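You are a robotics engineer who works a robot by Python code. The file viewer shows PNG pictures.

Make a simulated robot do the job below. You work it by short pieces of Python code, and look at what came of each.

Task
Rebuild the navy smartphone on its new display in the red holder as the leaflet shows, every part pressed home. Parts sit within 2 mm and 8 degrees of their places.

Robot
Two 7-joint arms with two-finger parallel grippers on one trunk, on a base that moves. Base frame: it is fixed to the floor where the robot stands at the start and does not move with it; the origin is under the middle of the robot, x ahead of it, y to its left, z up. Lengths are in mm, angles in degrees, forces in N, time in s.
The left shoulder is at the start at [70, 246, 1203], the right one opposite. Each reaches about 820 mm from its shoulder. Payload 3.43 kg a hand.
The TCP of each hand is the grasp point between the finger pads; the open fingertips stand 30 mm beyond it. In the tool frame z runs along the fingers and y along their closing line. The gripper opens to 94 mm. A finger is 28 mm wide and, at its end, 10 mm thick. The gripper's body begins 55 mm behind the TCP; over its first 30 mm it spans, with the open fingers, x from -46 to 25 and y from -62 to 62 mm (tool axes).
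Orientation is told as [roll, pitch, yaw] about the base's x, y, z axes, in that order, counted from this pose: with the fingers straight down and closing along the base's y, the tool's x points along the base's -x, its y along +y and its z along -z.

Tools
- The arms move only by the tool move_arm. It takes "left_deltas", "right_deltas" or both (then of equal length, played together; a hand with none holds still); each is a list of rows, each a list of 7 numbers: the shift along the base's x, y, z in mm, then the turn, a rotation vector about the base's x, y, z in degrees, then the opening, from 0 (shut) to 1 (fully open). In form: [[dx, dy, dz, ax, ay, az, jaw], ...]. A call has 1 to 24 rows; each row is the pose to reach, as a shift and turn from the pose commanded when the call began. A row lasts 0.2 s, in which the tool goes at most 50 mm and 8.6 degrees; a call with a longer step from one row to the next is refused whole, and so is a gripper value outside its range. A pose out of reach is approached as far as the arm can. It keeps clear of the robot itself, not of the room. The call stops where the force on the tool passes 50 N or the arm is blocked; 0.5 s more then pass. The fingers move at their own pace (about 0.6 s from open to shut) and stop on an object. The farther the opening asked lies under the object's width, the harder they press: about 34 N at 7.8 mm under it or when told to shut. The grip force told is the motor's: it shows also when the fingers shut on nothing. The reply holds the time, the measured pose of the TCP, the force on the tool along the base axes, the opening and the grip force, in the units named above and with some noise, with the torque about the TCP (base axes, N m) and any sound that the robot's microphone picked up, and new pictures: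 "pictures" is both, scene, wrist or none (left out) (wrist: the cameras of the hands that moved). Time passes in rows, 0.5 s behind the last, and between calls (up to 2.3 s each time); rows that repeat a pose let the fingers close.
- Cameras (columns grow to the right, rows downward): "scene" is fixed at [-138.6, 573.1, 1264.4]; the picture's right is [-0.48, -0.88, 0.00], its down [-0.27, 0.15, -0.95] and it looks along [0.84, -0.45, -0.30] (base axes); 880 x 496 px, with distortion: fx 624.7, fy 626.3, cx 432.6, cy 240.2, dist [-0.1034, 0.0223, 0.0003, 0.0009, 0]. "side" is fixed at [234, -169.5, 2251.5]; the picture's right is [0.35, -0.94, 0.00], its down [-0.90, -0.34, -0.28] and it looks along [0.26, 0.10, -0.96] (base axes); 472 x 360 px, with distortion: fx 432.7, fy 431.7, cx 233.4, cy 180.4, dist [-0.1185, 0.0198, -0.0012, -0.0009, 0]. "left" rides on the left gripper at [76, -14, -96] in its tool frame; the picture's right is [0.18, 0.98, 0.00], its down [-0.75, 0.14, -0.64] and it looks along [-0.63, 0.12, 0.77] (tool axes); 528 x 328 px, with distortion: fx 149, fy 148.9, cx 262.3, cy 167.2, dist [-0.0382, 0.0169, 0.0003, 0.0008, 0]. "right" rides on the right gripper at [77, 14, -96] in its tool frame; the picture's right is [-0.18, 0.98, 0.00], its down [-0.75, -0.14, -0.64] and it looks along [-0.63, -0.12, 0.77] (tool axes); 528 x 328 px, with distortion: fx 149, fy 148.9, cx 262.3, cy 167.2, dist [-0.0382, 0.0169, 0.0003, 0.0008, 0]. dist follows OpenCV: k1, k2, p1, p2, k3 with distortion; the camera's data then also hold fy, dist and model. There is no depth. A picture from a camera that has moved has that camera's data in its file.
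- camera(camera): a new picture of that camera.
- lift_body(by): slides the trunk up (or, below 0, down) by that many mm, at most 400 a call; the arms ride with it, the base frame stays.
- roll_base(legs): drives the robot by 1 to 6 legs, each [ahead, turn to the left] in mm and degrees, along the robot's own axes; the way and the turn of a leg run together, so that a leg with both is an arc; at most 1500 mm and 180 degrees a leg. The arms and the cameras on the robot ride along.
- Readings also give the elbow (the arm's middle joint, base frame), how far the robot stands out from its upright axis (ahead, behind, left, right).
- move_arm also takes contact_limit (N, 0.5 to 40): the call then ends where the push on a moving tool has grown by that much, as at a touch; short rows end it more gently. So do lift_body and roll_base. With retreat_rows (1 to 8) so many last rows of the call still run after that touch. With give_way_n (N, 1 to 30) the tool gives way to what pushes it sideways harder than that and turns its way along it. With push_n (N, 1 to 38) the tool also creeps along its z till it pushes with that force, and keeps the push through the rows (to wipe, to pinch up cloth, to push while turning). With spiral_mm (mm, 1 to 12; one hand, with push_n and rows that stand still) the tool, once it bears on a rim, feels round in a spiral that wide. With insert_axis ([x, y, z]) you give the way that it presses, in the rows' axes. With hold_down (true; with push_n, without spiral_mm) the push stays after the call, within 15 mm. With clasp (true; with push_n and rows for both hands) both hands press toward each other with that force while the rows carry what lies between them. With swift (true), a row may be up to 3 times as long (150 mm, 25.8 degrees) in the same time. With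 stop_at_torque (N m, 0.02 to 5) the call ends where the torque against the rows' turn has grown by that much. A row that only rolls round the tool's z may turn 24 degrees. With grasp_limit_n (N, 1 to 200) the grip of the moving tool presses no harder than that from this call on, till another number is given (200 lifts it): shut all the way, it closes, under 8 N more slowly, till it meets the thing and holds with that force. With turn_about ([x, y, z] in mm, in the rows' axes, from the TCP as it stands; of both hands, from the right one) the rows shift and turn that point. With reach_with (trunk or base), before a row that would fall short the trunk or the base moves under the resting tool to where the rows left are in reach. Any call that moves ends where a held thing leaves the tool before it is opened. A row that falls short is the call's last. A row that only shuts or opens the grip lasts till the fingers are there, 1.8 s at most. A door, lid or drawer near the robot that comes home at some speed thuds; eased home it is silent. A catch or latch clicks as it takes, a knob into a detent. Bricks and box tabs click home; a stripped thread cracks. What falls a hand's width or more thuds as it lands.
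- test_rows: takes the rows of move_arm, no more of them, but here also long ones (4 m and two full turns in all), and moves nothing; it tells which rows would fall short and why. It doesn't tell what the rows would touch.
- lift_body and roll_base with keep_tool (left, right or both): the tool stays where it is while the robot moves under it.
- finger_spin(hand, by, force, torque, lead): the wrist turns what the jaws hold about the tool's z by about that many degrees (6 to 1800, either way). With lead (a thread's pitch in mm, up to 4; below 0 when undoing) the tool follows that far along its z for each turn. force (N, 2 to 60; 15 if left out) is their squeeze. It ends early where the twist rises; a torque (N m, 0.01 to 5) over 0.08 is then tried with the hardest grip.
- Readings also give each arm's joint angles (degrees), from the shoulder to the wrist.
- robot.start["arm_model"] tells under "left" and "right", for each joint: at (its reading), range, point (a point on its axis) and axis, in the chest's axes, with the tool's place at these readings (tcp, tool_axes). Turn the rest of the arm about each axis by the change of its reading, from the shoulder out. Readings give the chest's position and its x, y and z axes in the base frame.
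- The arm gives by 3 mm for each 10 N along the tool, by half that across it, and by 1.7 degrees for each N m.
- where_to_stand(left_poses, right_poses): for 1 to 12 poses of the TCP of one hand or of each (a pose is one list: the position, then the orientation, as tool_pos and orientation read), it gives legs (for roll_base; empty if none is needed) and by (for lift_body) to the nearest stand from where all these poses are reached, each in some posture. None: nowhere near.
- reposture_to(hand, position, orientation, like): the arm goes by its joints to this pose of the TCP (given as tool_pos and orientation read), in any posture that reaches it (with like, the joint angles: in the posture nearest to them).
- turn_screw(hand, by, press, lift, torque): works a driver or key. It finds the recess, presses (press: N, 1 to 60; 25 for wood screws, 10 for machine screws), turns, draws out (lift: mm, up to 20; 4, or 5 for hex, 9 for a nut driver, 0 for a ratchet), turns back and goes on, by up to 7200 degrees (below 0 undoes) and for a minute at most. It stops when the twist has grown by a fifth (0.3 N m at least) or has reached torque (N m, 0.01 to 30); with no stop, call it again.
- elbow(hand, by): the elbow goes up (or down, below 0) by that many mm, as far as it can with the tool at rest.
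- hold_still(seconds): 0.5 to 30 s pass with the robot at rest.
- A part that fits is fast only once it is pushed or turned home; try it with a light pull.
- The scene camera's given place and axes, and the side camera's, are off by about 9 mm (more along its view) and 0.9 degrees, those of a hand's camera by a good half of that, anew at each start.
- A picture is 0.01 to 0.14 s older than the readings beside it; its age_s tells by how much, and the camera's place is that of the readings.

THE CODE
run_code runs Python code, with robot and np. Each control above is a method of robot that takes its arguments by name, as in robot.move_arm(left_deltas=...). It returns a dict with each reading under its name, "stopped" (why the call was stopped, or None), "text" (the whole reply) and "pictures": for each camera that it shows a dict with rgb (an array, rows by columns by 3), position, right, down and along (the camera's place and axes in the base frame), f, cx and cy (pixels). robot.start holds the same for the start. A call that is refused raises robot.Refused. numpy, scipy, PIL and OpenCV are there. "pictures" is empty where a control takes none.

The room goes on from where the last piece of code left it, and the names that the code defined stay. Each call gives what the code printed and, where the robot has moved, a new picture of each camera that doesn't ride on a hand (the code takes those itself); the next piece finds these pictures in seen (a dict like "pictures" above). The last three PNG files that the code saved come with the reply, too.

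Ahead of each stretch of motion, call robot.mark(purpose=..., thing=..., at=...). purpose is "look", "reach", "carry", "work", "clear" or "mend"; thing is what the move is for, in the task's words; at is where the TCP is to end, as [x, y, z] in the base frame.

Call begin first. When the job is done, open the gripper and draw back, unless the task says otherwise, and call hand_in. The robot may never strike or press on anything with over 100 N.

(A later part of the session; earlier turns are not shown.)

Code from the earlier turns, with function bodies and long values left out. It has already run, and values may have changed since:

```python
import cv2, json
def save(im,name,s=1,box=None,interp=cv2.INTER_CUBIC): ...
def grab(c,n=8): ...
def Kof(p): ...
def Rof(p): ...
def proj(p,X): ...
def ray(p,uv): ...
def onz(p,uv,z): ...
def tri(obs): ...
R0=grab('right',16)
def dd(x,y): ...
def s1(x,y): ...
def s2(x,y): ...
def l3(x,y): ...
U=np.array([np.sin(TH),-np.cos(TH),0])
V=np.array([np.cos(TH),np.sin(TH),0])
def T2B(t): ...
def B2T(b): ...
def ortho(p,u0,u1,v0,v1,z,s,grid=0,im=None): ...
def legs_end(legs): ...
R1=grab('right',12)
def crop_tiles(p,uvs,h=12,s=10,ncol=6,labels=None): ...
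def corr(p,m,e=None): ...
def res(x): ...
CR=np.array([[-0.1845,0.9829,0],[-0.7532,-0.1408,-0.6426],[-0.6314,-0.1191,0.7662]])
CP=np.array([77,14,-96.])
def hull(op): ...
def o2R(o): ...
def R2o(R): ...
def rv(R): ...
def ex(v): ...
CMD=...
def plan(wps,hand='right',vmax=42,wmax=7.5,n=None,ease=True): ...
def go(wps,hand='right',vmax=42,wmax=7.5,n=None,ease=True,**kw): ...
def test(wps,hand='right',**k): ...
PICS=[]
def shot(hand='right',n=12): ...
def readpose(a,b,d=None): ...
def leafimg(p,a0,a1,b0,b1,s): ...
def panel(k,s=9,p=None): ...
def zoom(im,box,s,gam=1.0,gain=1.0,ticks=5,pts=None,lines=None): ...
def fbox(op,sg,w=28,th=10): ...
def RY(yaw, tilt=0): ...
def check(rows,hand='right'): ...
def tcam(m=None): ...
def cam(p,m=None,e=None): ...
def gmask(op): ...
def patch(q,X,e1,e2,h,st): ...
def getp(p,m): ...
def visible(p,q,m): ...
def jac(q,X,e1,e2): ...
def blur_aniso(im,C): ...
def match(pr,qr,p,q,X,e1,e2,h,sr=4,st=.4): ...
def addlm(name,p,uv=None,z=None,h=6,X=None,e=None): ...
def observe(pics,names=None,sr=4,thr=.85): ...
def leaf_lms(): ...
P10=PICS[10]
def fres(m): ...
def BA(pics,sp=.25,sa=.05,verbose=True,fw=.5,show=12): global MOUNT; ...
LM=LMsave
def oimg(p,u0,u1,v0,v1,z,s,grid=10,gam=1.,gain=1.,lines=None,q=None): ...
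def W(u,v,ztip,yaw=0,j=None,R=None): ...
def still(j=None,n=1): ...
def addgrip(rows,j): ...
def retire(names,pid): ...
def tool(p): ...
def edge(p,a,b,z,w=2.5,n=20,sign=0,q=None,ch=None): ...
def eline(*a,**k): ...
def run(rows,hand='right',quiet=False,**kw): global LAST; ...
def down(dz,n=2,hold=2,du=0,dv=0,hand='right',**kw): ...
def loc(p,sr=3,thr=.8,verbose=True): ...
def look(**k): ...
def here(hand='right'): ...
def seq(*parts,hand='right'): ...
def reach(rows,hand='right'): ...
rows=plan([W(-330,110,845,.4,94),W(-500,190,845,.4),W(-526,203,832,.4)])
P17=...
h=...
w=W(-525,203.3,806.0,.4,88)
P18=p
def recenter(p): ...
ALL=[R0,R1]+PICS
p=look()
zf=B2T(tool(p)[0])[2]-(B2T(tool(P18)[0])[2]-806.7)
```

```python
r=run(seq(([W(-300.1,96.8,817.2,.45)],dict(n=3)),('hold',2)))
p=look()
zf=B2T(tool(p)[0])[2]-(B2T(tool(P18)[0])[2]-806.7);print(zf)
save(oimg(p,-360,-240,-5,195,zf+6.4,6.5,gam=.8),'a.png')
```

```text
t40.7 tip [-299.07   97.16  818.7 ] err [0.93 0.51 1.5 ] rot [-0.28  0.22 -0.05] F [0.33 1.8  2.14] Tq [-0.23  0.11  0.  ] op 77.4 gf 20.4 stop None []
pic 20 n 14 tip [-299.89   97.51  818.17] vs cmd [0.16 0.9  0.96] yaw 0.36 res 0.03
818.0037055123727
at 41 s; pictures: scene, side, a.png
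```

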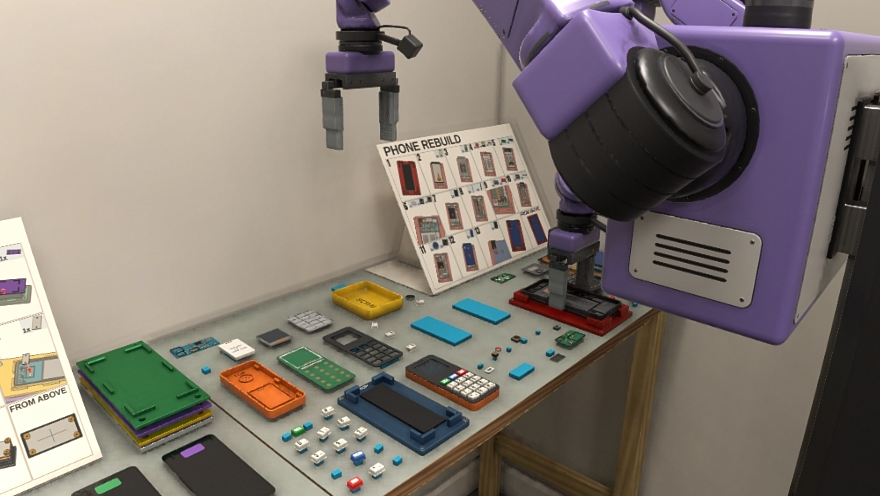

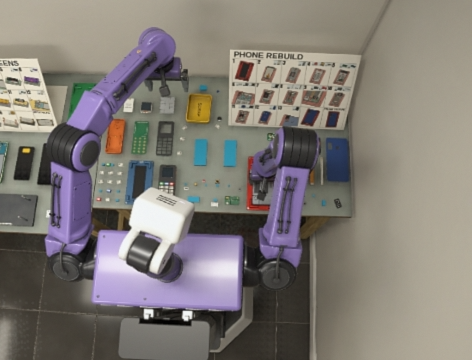

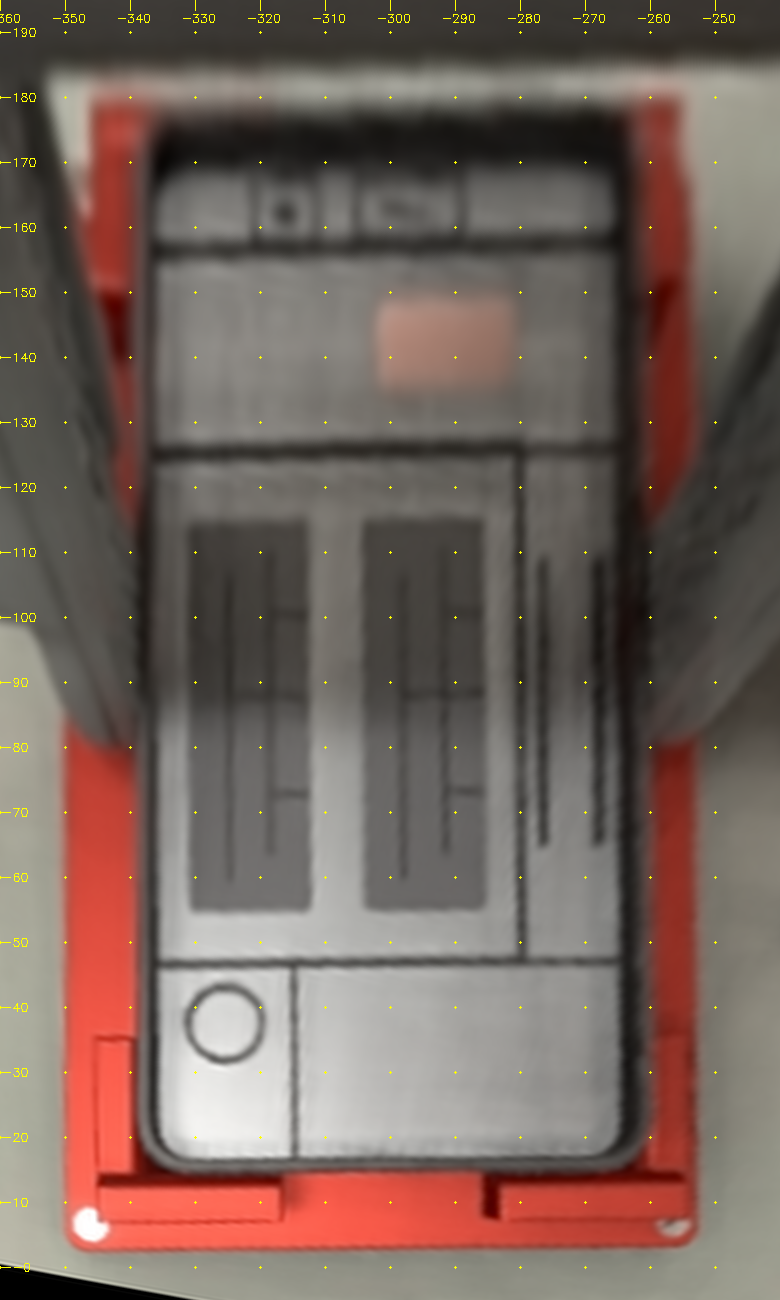

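```python
robot.mark(purpose='work',thing='mid-frame',at=T2B([-299.8,97.6,844]).tolist())
r=down(3.2,du=.3,dv=.8);p=look()
zf=B2T(tool(p)[0])[2]-(B2T(tool(P18)[0])[2]-806.7);print(zf)
save(oimg(p,-360,-240,-5,195,zf,6.5,gam=.8),'a.png')
```

```text
t41.6 tip [-299.74   98.37  815.5 ] err [0.11 0.72 1.5 ] rot [ 0.13 -0.06 -0.05] F [0.72 0.37 5.55] Tq [0.04 0.13 0.02] op 77.4 gf 20.7 stop None ['heard: snap']
pic 21 n 14 tip [-299.86   97.63  816.07] vs cmd [0.02 0.03 2.07] yaw 0.38 res 0.02
815.9126218501516
at 42 s; pictures: scene, side, a.png
```

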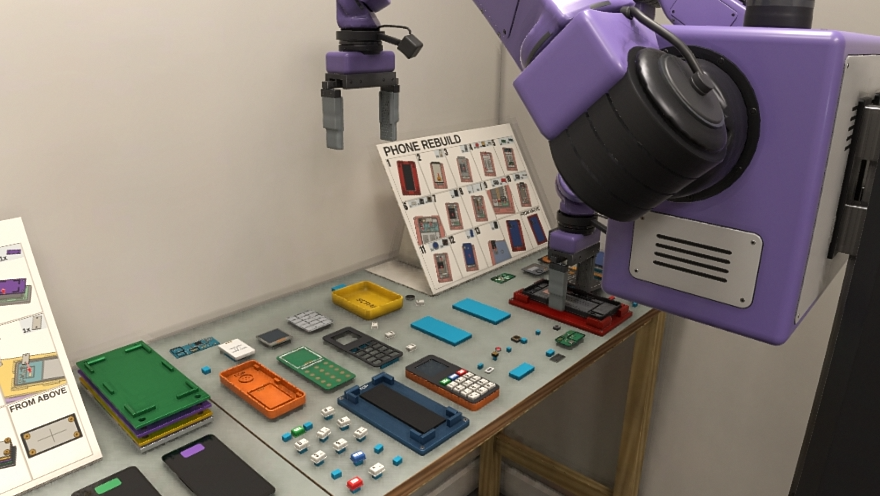

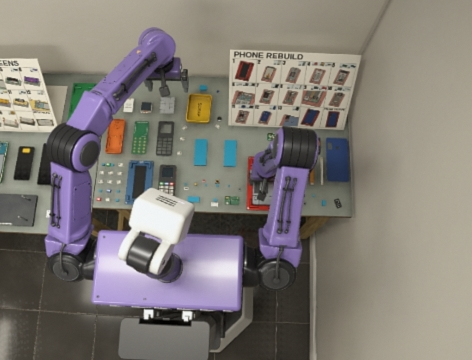

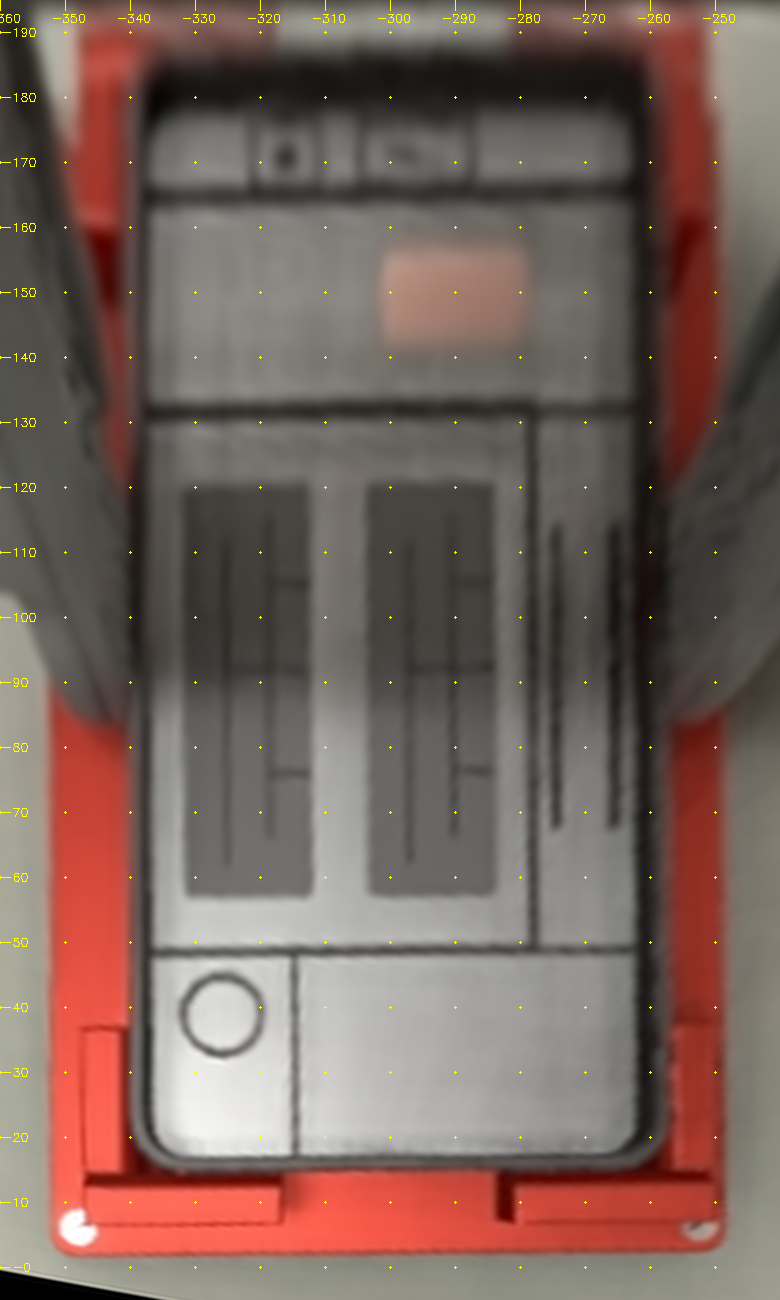

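```python
P21=p
r=down(4);p=look();P22=p
```

```text
t42.5 tip [-299.81   98.36  815.1 ] err [-0.01  0.66  5.1 ] rot [ 0.06 -0.19 -0.05] F [ 2.42  0.8  14.41] Tq [0.02 0.08 0.04] op 77.4 gf 20.8 stop None []
pic 22 n 14 tip [-299.94   97.63  815.78] vs cmd [-0.12 -0.02  5.78] yaw 0.35 res 0.03
at 43 s; pictures: scene, side
```

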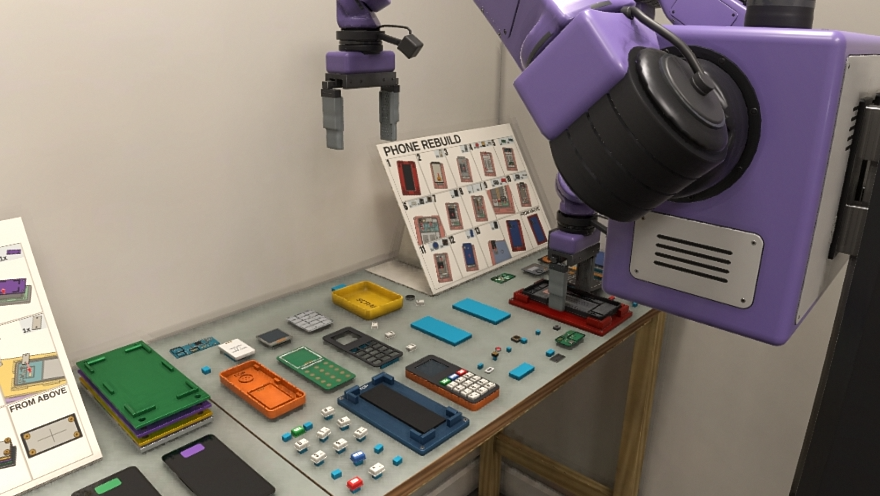

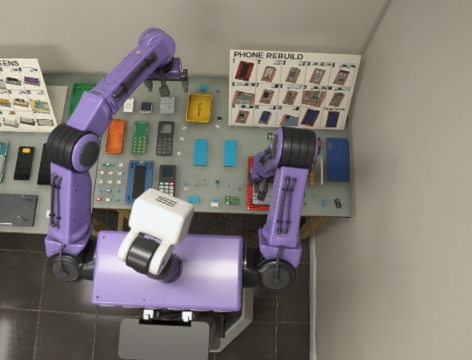

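```python
def views(t,pics,h=12,s=12,ncol=5,gam=.8,z=None,top=10):
    X=T2B(t);c=[]
    for p in pics:
        q=cam(p)
        if (X-q['position'])@q['along']<20: continue
        if visible(p,q,patch(q,X,U,V,h/2,h/4)): c.append((-abs(np.linalg.det(jac(q,X,U,V))),p))
    c=[b for a,b in sorted(c,key=lambda a:a[0])[:top]];tiles=[]
    for p in c:
        im=oimg(p,t[0]-h,t[0]+h,t[1]-h,t[1]+h,t[2],s,5,gam);d=B2T(cam(p)['position'])-t
        cv2.putText(im,'%s (%.2f,%.2f)'%(p.get('id'),d[0]/d[2],d[1]/d[2]),(30,im.shape[0]-6),0,.5,(0,255,255),1);tiles.append(im)
    while len(tiles)%ncol: tiles.append(tiles[0]*0)
    return np.vstack([np.hstack(tiles[i:i+ncol]) for i in range(0,len(tiles),ncol)])
ALL=[R0,R1]+PICS
save(np.vstack([views([-505,95,801],ALL,top=5),views([-533,82,808],ALL,top=5),views([-565,67,801],ALL,top=5)]),'a.png')
save(np.vstack([oimg(PICS[i],-570,-485,255,295,806.7,16,5,.7) for i in(7,6)]),'b.png')
save(oimg(PICS[7],-575,-480,110,300,806.7,7,10,.7),'c.png')
print([B2T(cam(PICS[i])['position']) for i in (6,7)])
```

```text
[array([-331.06,  268.1 ,  955.71]), array([-346.49,  237.13,  901.28])]
at 43 s; pictures: a.png, b.png, c.png
```

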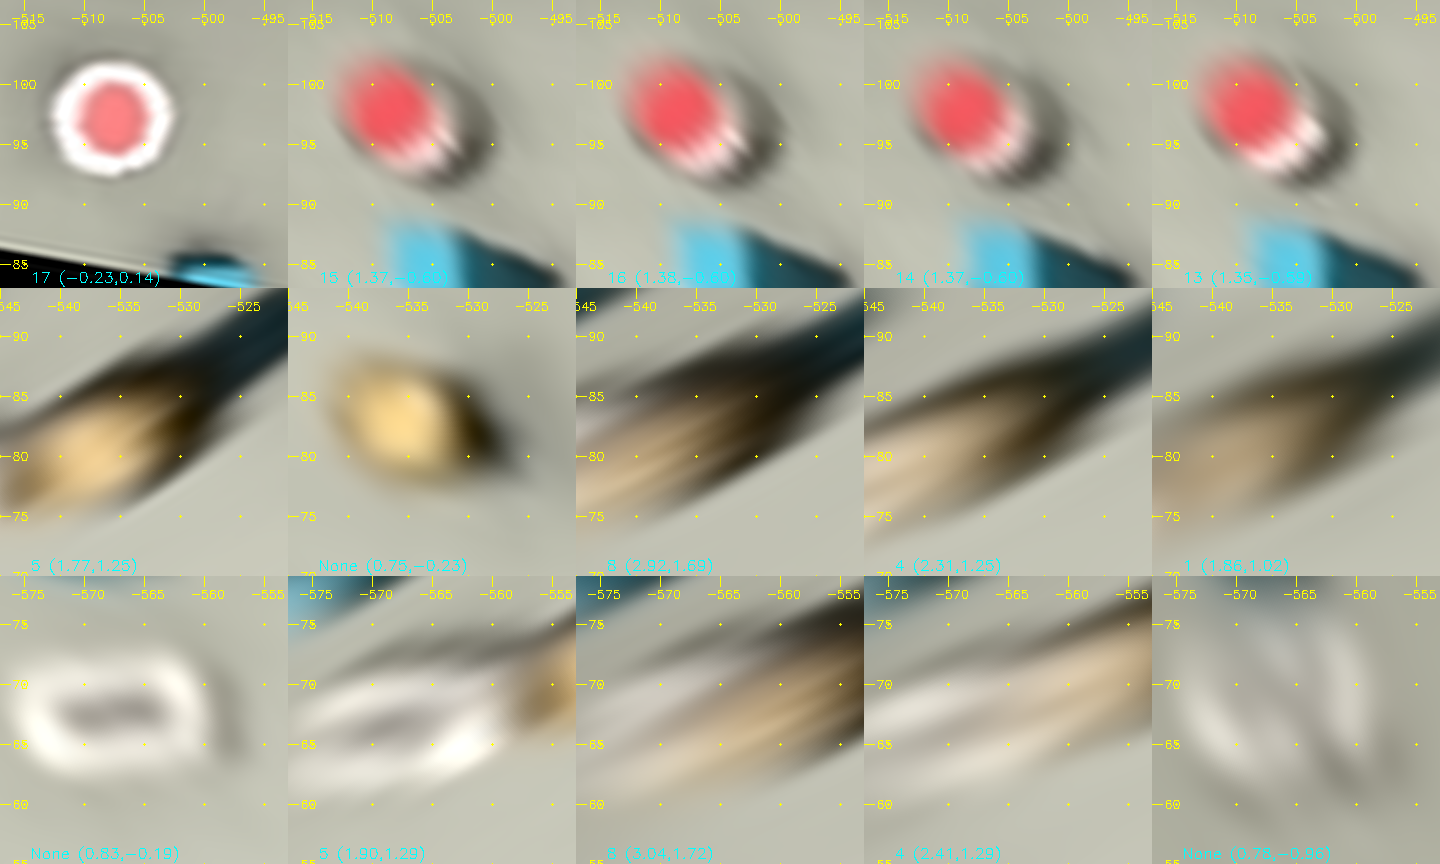

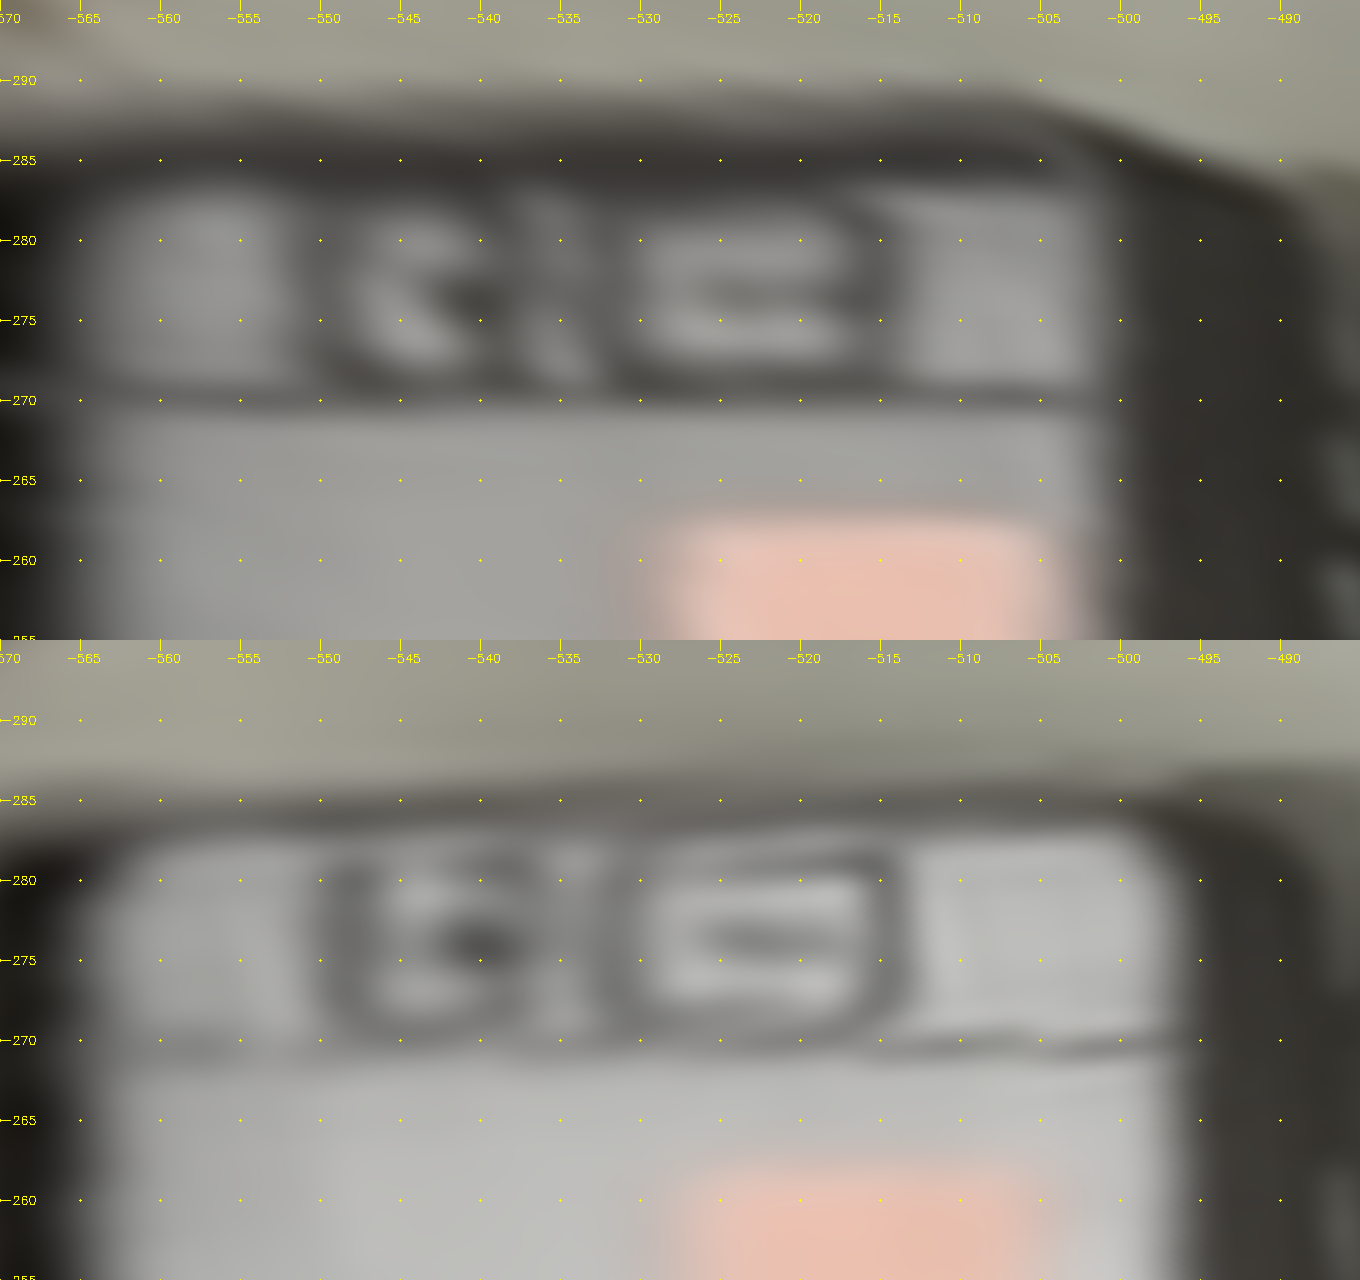

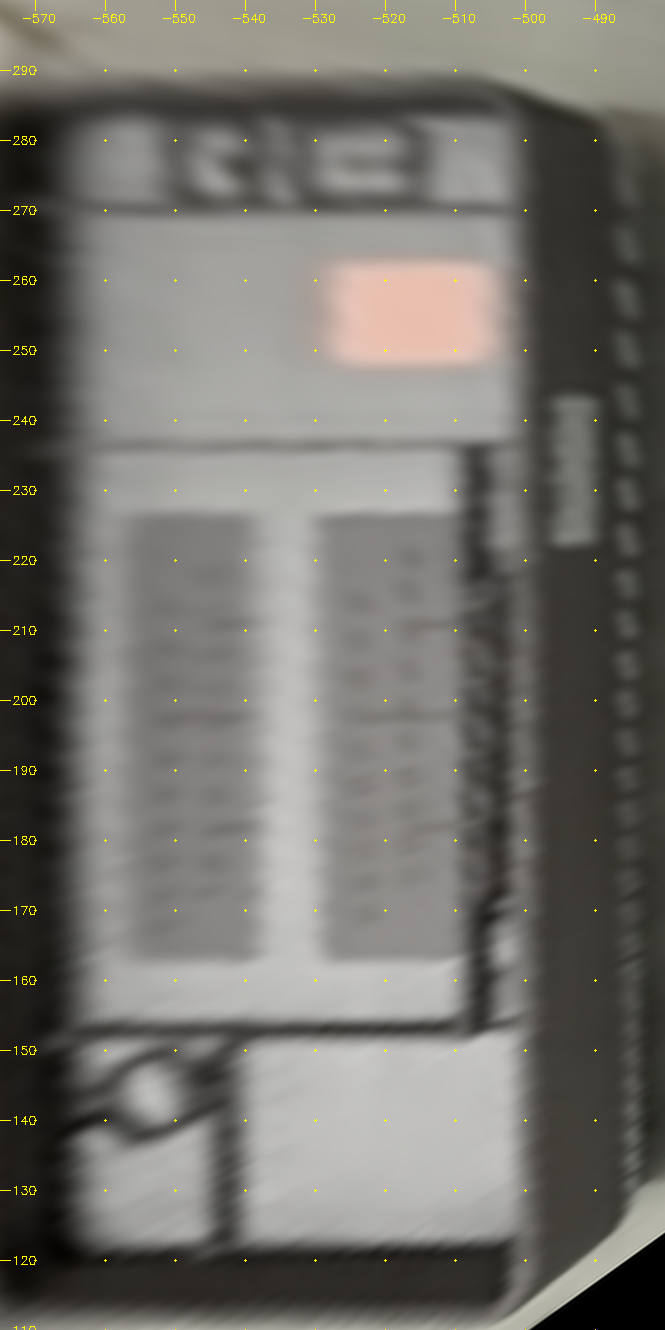

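```python
ZF=815.8
for n,t,h in[('Fring',(-326,38.9,ZF+.7),8),('FtA',(-322,92,ZF),9),('FtB',(-294,92,ZF),9),('FtAb',(-322,58,ZF),7),('FtBb',(-294,58,ZF),7),('Fpink',(-290,149.5,ZF),13),('FtT',(-307,120,ZF),9)]:
    addlm(n,P22,X=T2B(t),h=h);LM[n]['t0']=23
h=here()
robot.mark(purpose='clear',thing='mid-frame',at=T2B([h[0],h[1],865]).tolist())
r=run(seq(([W(h[0],h[1],815.2,.45)],dict(n=1)),('grip',88),([W(h[0],h[1],834,.45)],dict(n=1))))
w=W(-507.5,104.3,813,.4,22)
rows=plan([W(-330,98,842,.4,88),W(-485,104,835,.4,24),w],vmax=40)
if reach(rows):
    robot.mark(purpose='reach',thing='vibration motor',at=w[0].tolist())
    r=run(rows);print(r['right_joint angles']);p=look();P23=p
    save(p['rgb'],'r.png',3);save(oimg(p,-590,-440,10,125,801.5,10,5,gam=.8),'a.png')
```

```text
t43.9 tip [-299.91   99.02  833.5 ] err [-0.11  1.32 -0.5 ] rot [ 0.06 -0.19 -0.15] F [-0.57  0.19 -0.6 ] Tq [ 0.01 -0.03 -0.04] op 88.1 gf 0.1 stop None []
7 every row is in reach
t45.8 tip [-508.13  104.89  814.2 ] err [-0.73  0.69  1.2 ] rot [-0.25  0.13 -0.2 ] F [-0.06 -0.19 -0.2 ] Tq [-0.01  0.01  0.02] op 27.5 gf 0.0 stop None []
[125.7, -18.2, 24.7, 106.2, -23.5, -24.0, 62.8]
pic 23 n 5 tip [-508.33  104.93  813.41] vs cmd [-0.88  0.72  0.41] yaw 0.10 res 0.05
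at 46 s; pictures: scene, side, r.png, a.png
```

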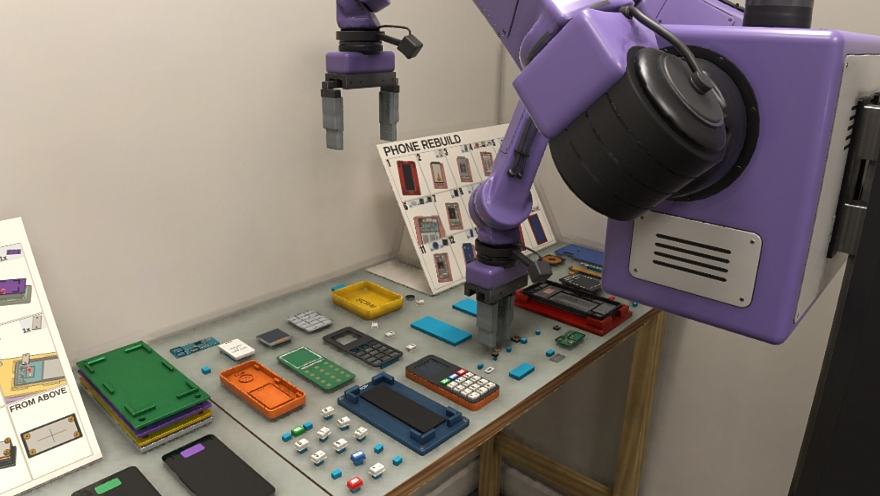

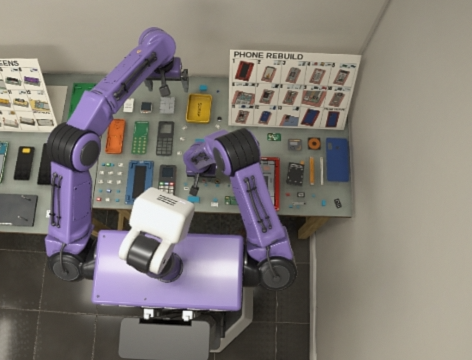

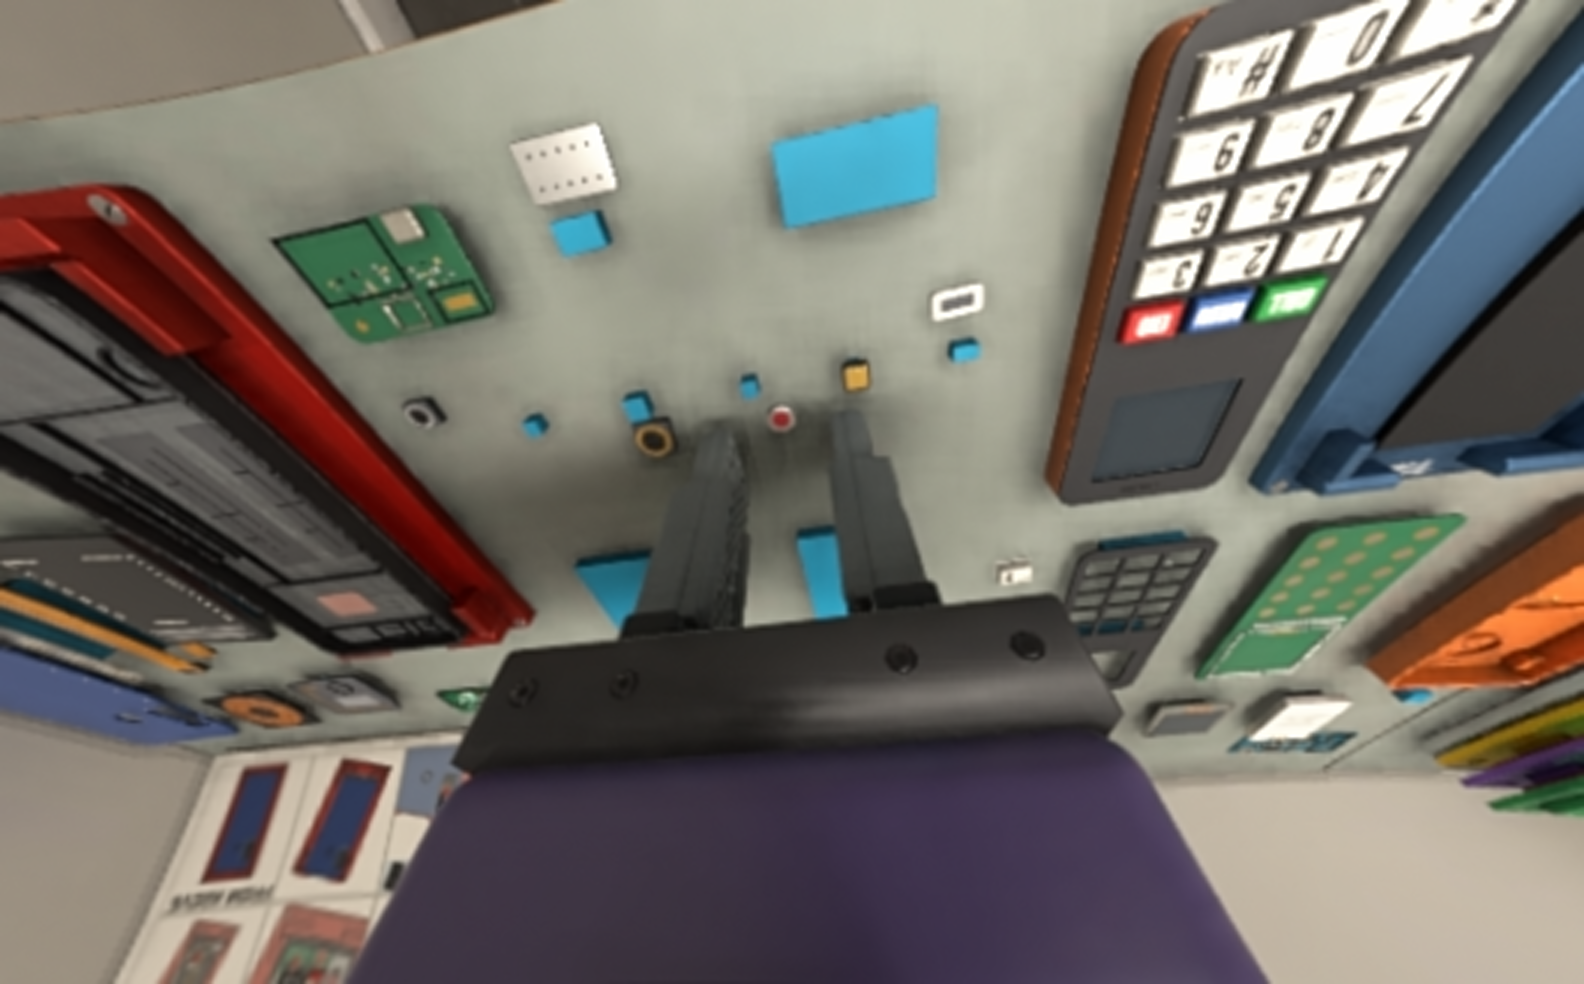

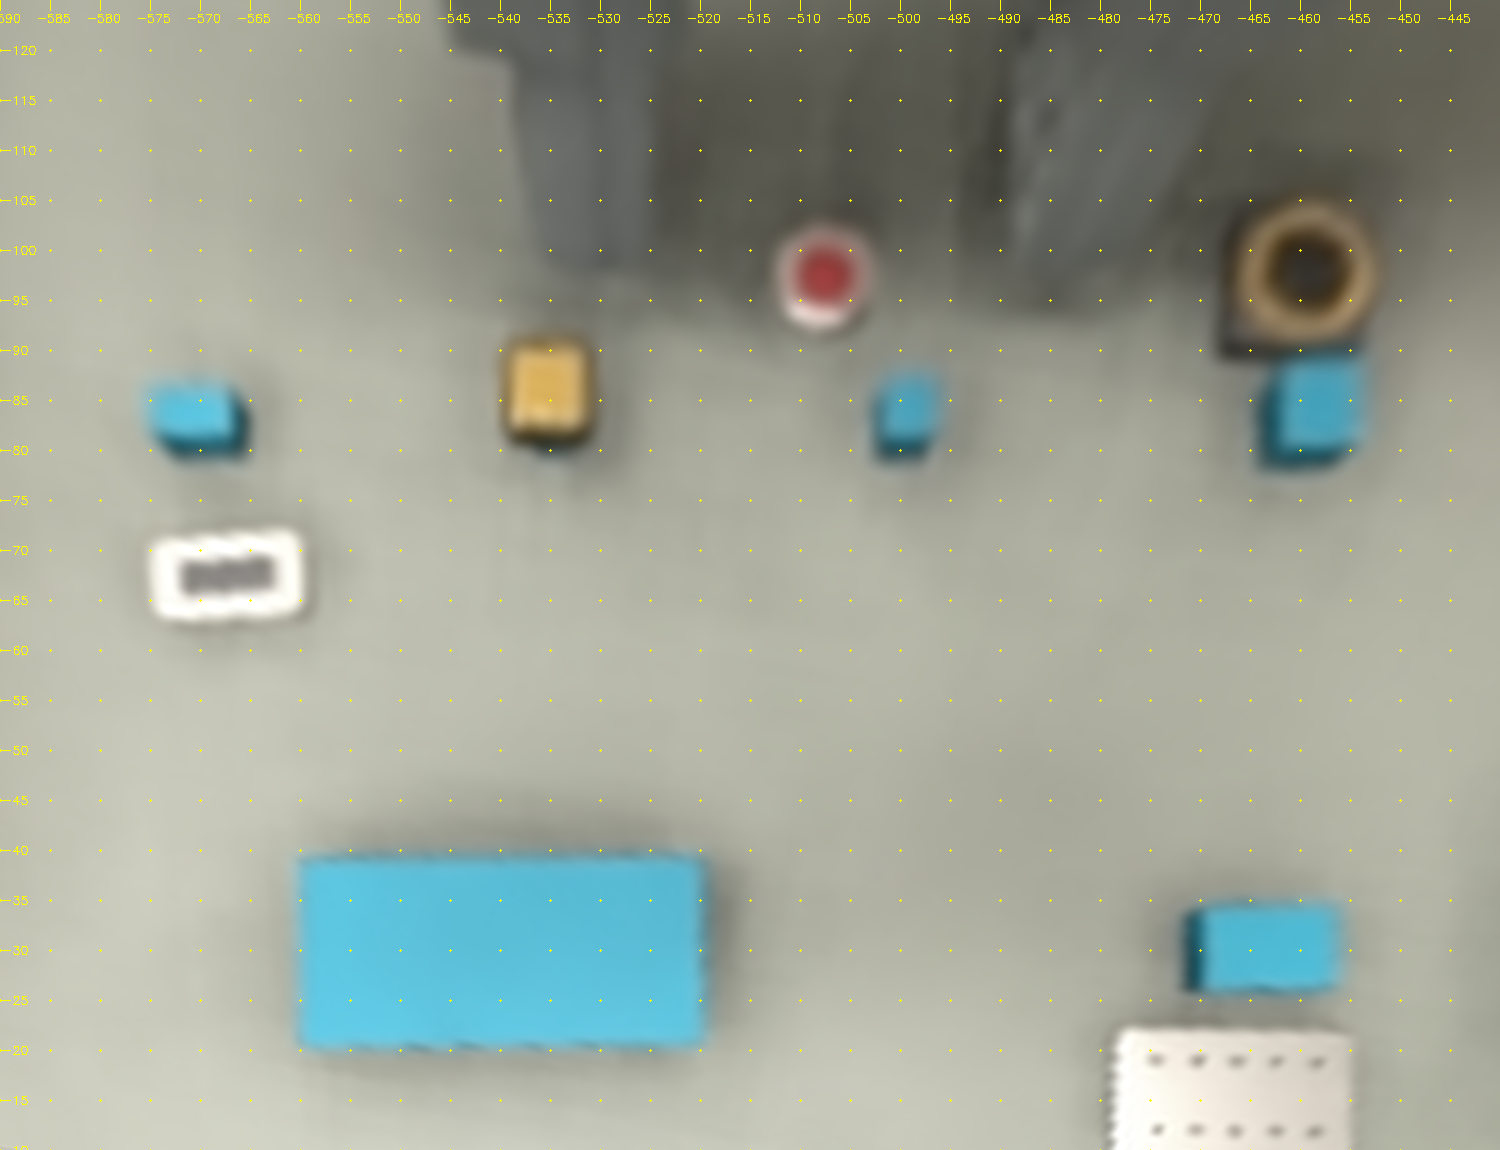

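```python
for n,t,z,h in[('bA',(-570.5,83),802.5,6),('bB',(-499.5,84),802.5,5),('bC1',(-559,38),804.5,5),('bC2',(-521,38),804.5,5),('bC3',(-521,22),804.5,5),('bD',(-463,30),804,8),('shield',(-466,15),801,10),('earT',(-567,67),801.3,9),('fcam',(-535,83),808,6)]:
    addlm(n,P23,X=onz(cam(P23),proj(cam(P23),T2B([*t,801.5 if n not in('fcam',) else 808])),z),h=h)
for n,uv in[('k3',(1172,272)),('k9',(1212,152)),('kred',(1150,324)),('kgr',(1290,297))]: addlm(n,P23,l3(*uv),815,7)
addlm('hsc',P23,l3(108,210),806.4,4)
LM.pop('keys');LM.pop('ear')
ALL=[R0,R1]+PICS
new=[n for n in LM if LM[n]['ref'] in (P22,P23)] if False else [n for n in LM if LM[n]['ref'] is P22 or LM[n]['ref'] is P23]
for it in range(2): observe(ALL,new,sr=5 if it==0 else 3);BA(ALL,verbose=it==1,show=2)
for n in new: print(n,B2T(LM[n]['X']),len(LM[n]['obs']))
w=W(-507.2,104.0,797.2,.4,20)
robot.mark(purpose='reach',thing='vibration motor',at=w[0].tolist())
r=run(seq(([W(-507.2,104.0,802,.4,20)],dict(n=2)),([w],dict(n=2)),('hold',2)));p=look()
save(oimg(p,-540,-470,70,125,801.5,14,5,gam=.8),'a.png')
```

```text
mount [ 0.93 -4.46 -7.96 -0.02  0.02 -0.29] sd [0.24 0.31 0.42 0.04 0.04 0.05] cam in tool [ 85.22  16.49 -99.23] (array([ 1.07, -0.26,  0.56,  0.54, -0.36,  0.59, -0.95,  0.51, -0.  , -0.1 ]), np.float64(13.590698248520416))
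22 20 med 0.02 [-0.11 -0.13  0.42] [ 0.02  0.02 -0.05]
23 14 med 0.01 [-0.28 -0.11  0.35] [-0.   -0.   -0.08]
Fring [-325.96   39.28  814.64] 2
FtA [-321.91   93.2   814.05] 2
FtB [-293.64   92.64  814.89] 2
FtAb [-322.    58.   815.8] 1
FtBb [-294.    58.   815.8] 1
Fpink [-289.7   150.07  815.41] 2
FtT [-306.91  118.81  817.24] 3
bA [-570.18   82.55  802.5 ] 1
bB [-499.68   83.55  802.5 ] 1
bC1 [-558.1    37.44  804.35] 2
bC2 [-521.08   37.62  804.5 ] 1
bC3 [-521.08   21.96  804.5 ] 1
bD [-464.1    29.83  804.  ] 1
shield [-465.79   14.98  801.  ] 1
earT [-566.77   66.81  801.7 ] 2
fcam [-535.   83.  808.] 1
k3 [-619.61   65.12  813.36] 2
k9 [-619.43   39.93  812.9 ] 2
kred [-617.52   78.14  814.54] 2
kgr [-652.49   77.27  814.26] 2
hsc [-350.07    5.44  807.43] 8
t47.1 tip [-507.14  105.28  800.3 ] err [0.01 1.28 3.1 ] rot [-0.09 -0.03 -0.2 ] F [-0.47  0.9   5.15] Tq [0.08 0.06 0.01] op 20.3 gf 0.1 stop None []
pic 24 n 12 tip [-507.68  104.45  799.39] vs cmd [-0.5   0.45  2.19] yaw 0.18 res 0.08
at 47 s; pictures: scene, side, a.png
```

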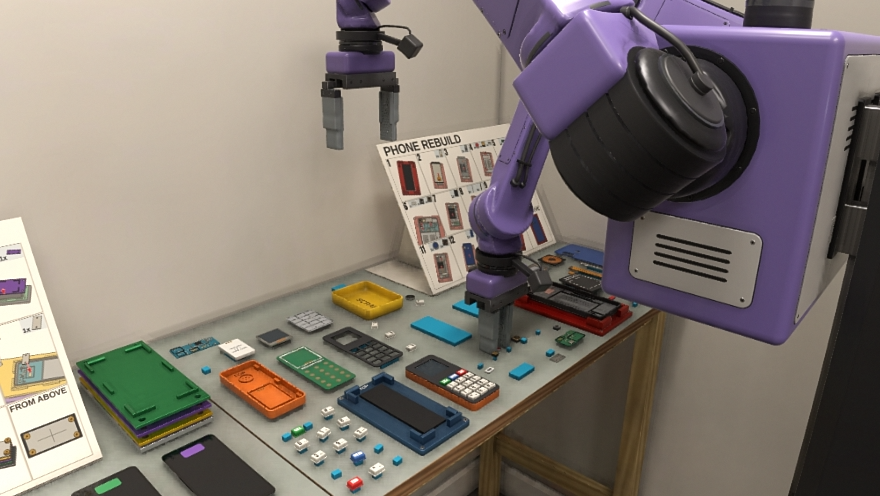

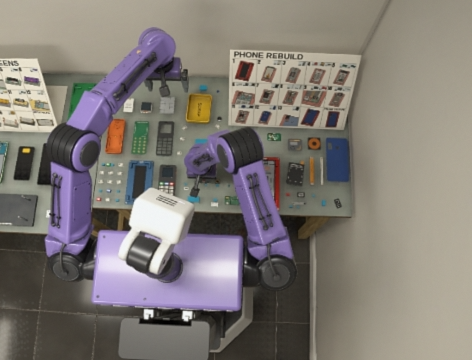

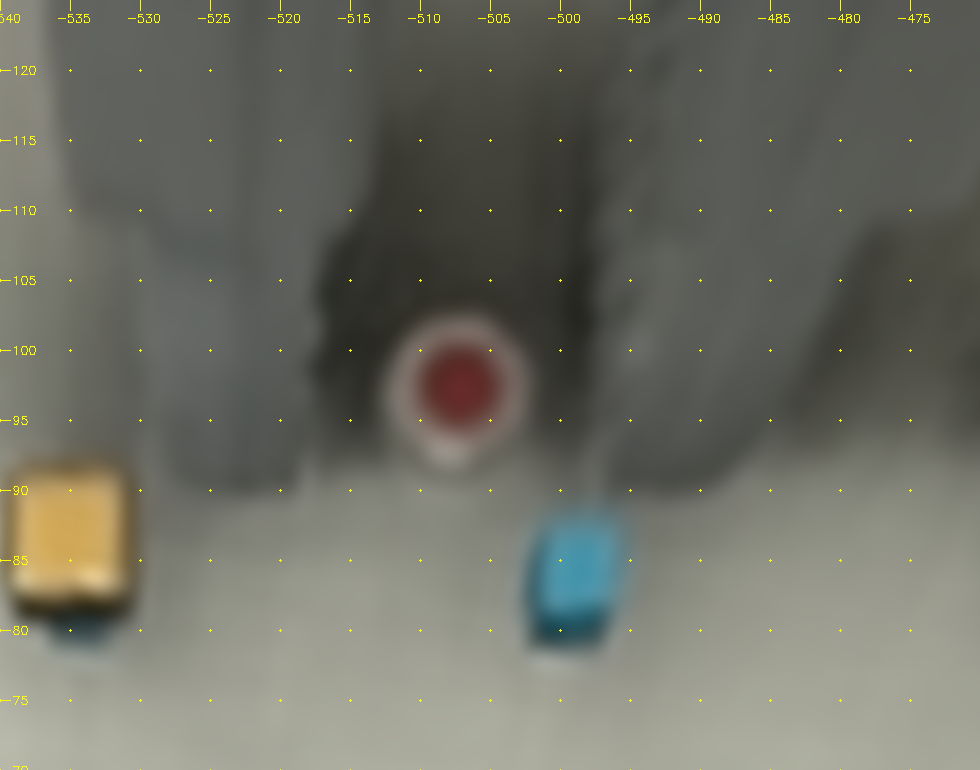

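```python
ZT=799.4
r=run(seq(([W(-507.0,104.0,800.7,.4,20)],dict(n=1)),('hold',1),('grip',0)),grasp_limit_n=10);p=look();P25=p
save(oimg(p,-540,-470,70,125,801.5,14,5,gam=.7),'a.png')
```

```text
t48.8 tip [-507.36  104.83  801.4 ] err [-0.41  0.93  0.7 ] rot [-0.16  0.16 -0.3 ] F [ 0.1   0.12 -0.05] Tq [-0.    0.03  0.  ] op 9.3 gf 7.9 stop None []
pic 25 n 17 tip [-507.21  104.46  800.61] vs cmd [-0.28  0.54 -0.09] yaw 0.17 res 0.10
at 49 s; pictures: scene, side, a.png
```

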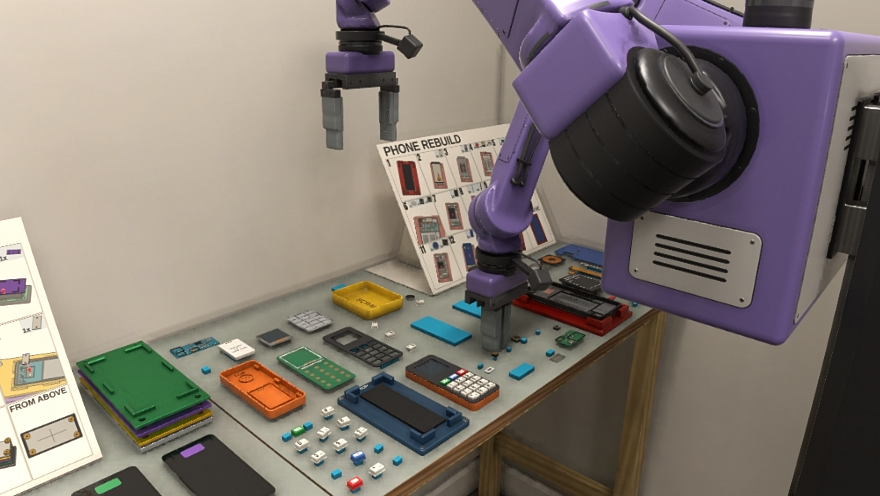

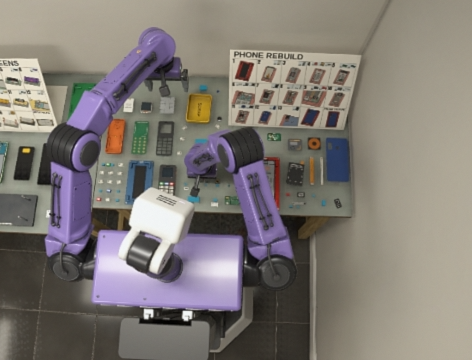

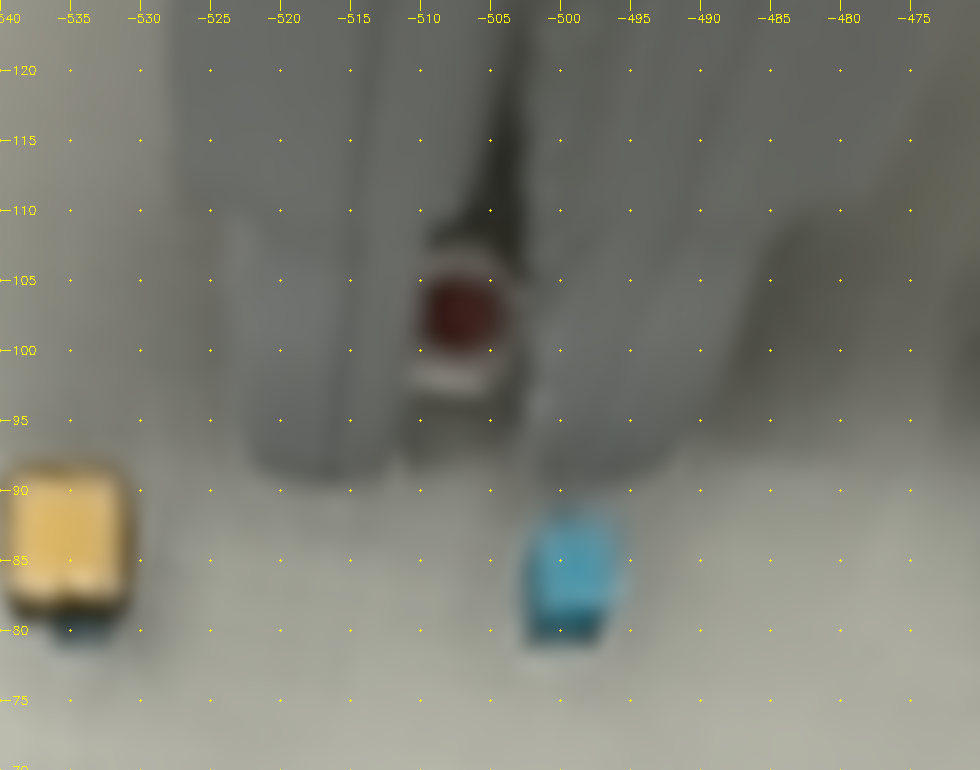

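```python
def toolplane(im,o,e1,e2,n1,n2,s):
    a,b=np.meshgrid(np.arange(n1*s)/s,np.arange(n2*s)/s);m=proj(tcam(),np.array(o)+a[...,None]*np.array(e1)+b[...,None]*np.array(e2)).astype(np.float32)
    return cv2.remap(im.astype(np.float32),m[...,0],m[...,1],cv2.INTER_LANCZOS4)
def stretch(im,lo=1,hi=99):
    a,b=np.percentile(im,[lo,hi]);return np.clip((im-a)/(b-a),0,1)*255
ims=[toolplane(q['rgb'],[20,-47,-45],[-1,0,0],[0,0,1],40,82,9) for q in(R0,R1,P10,P17)]
save(np.hstack([np.clip((i-30)*2.5,0,255) for i in ims]),'a.png')
P25b=shot(n=40)
save(zoom(P25b['rgb'],(230,125,295,175),20,.6,1.6),'b.png')
sc=grab('scene',20);save(np.hstack([zoom(sc['rgb'],(470,290,525,360),12,.7,1.3),zoom(sc['rgb'],(370,80,405,150),12,1,1.6)]),'c.png')
```

```text
at 49 s; pictures: a.png, b.png, c.png
```

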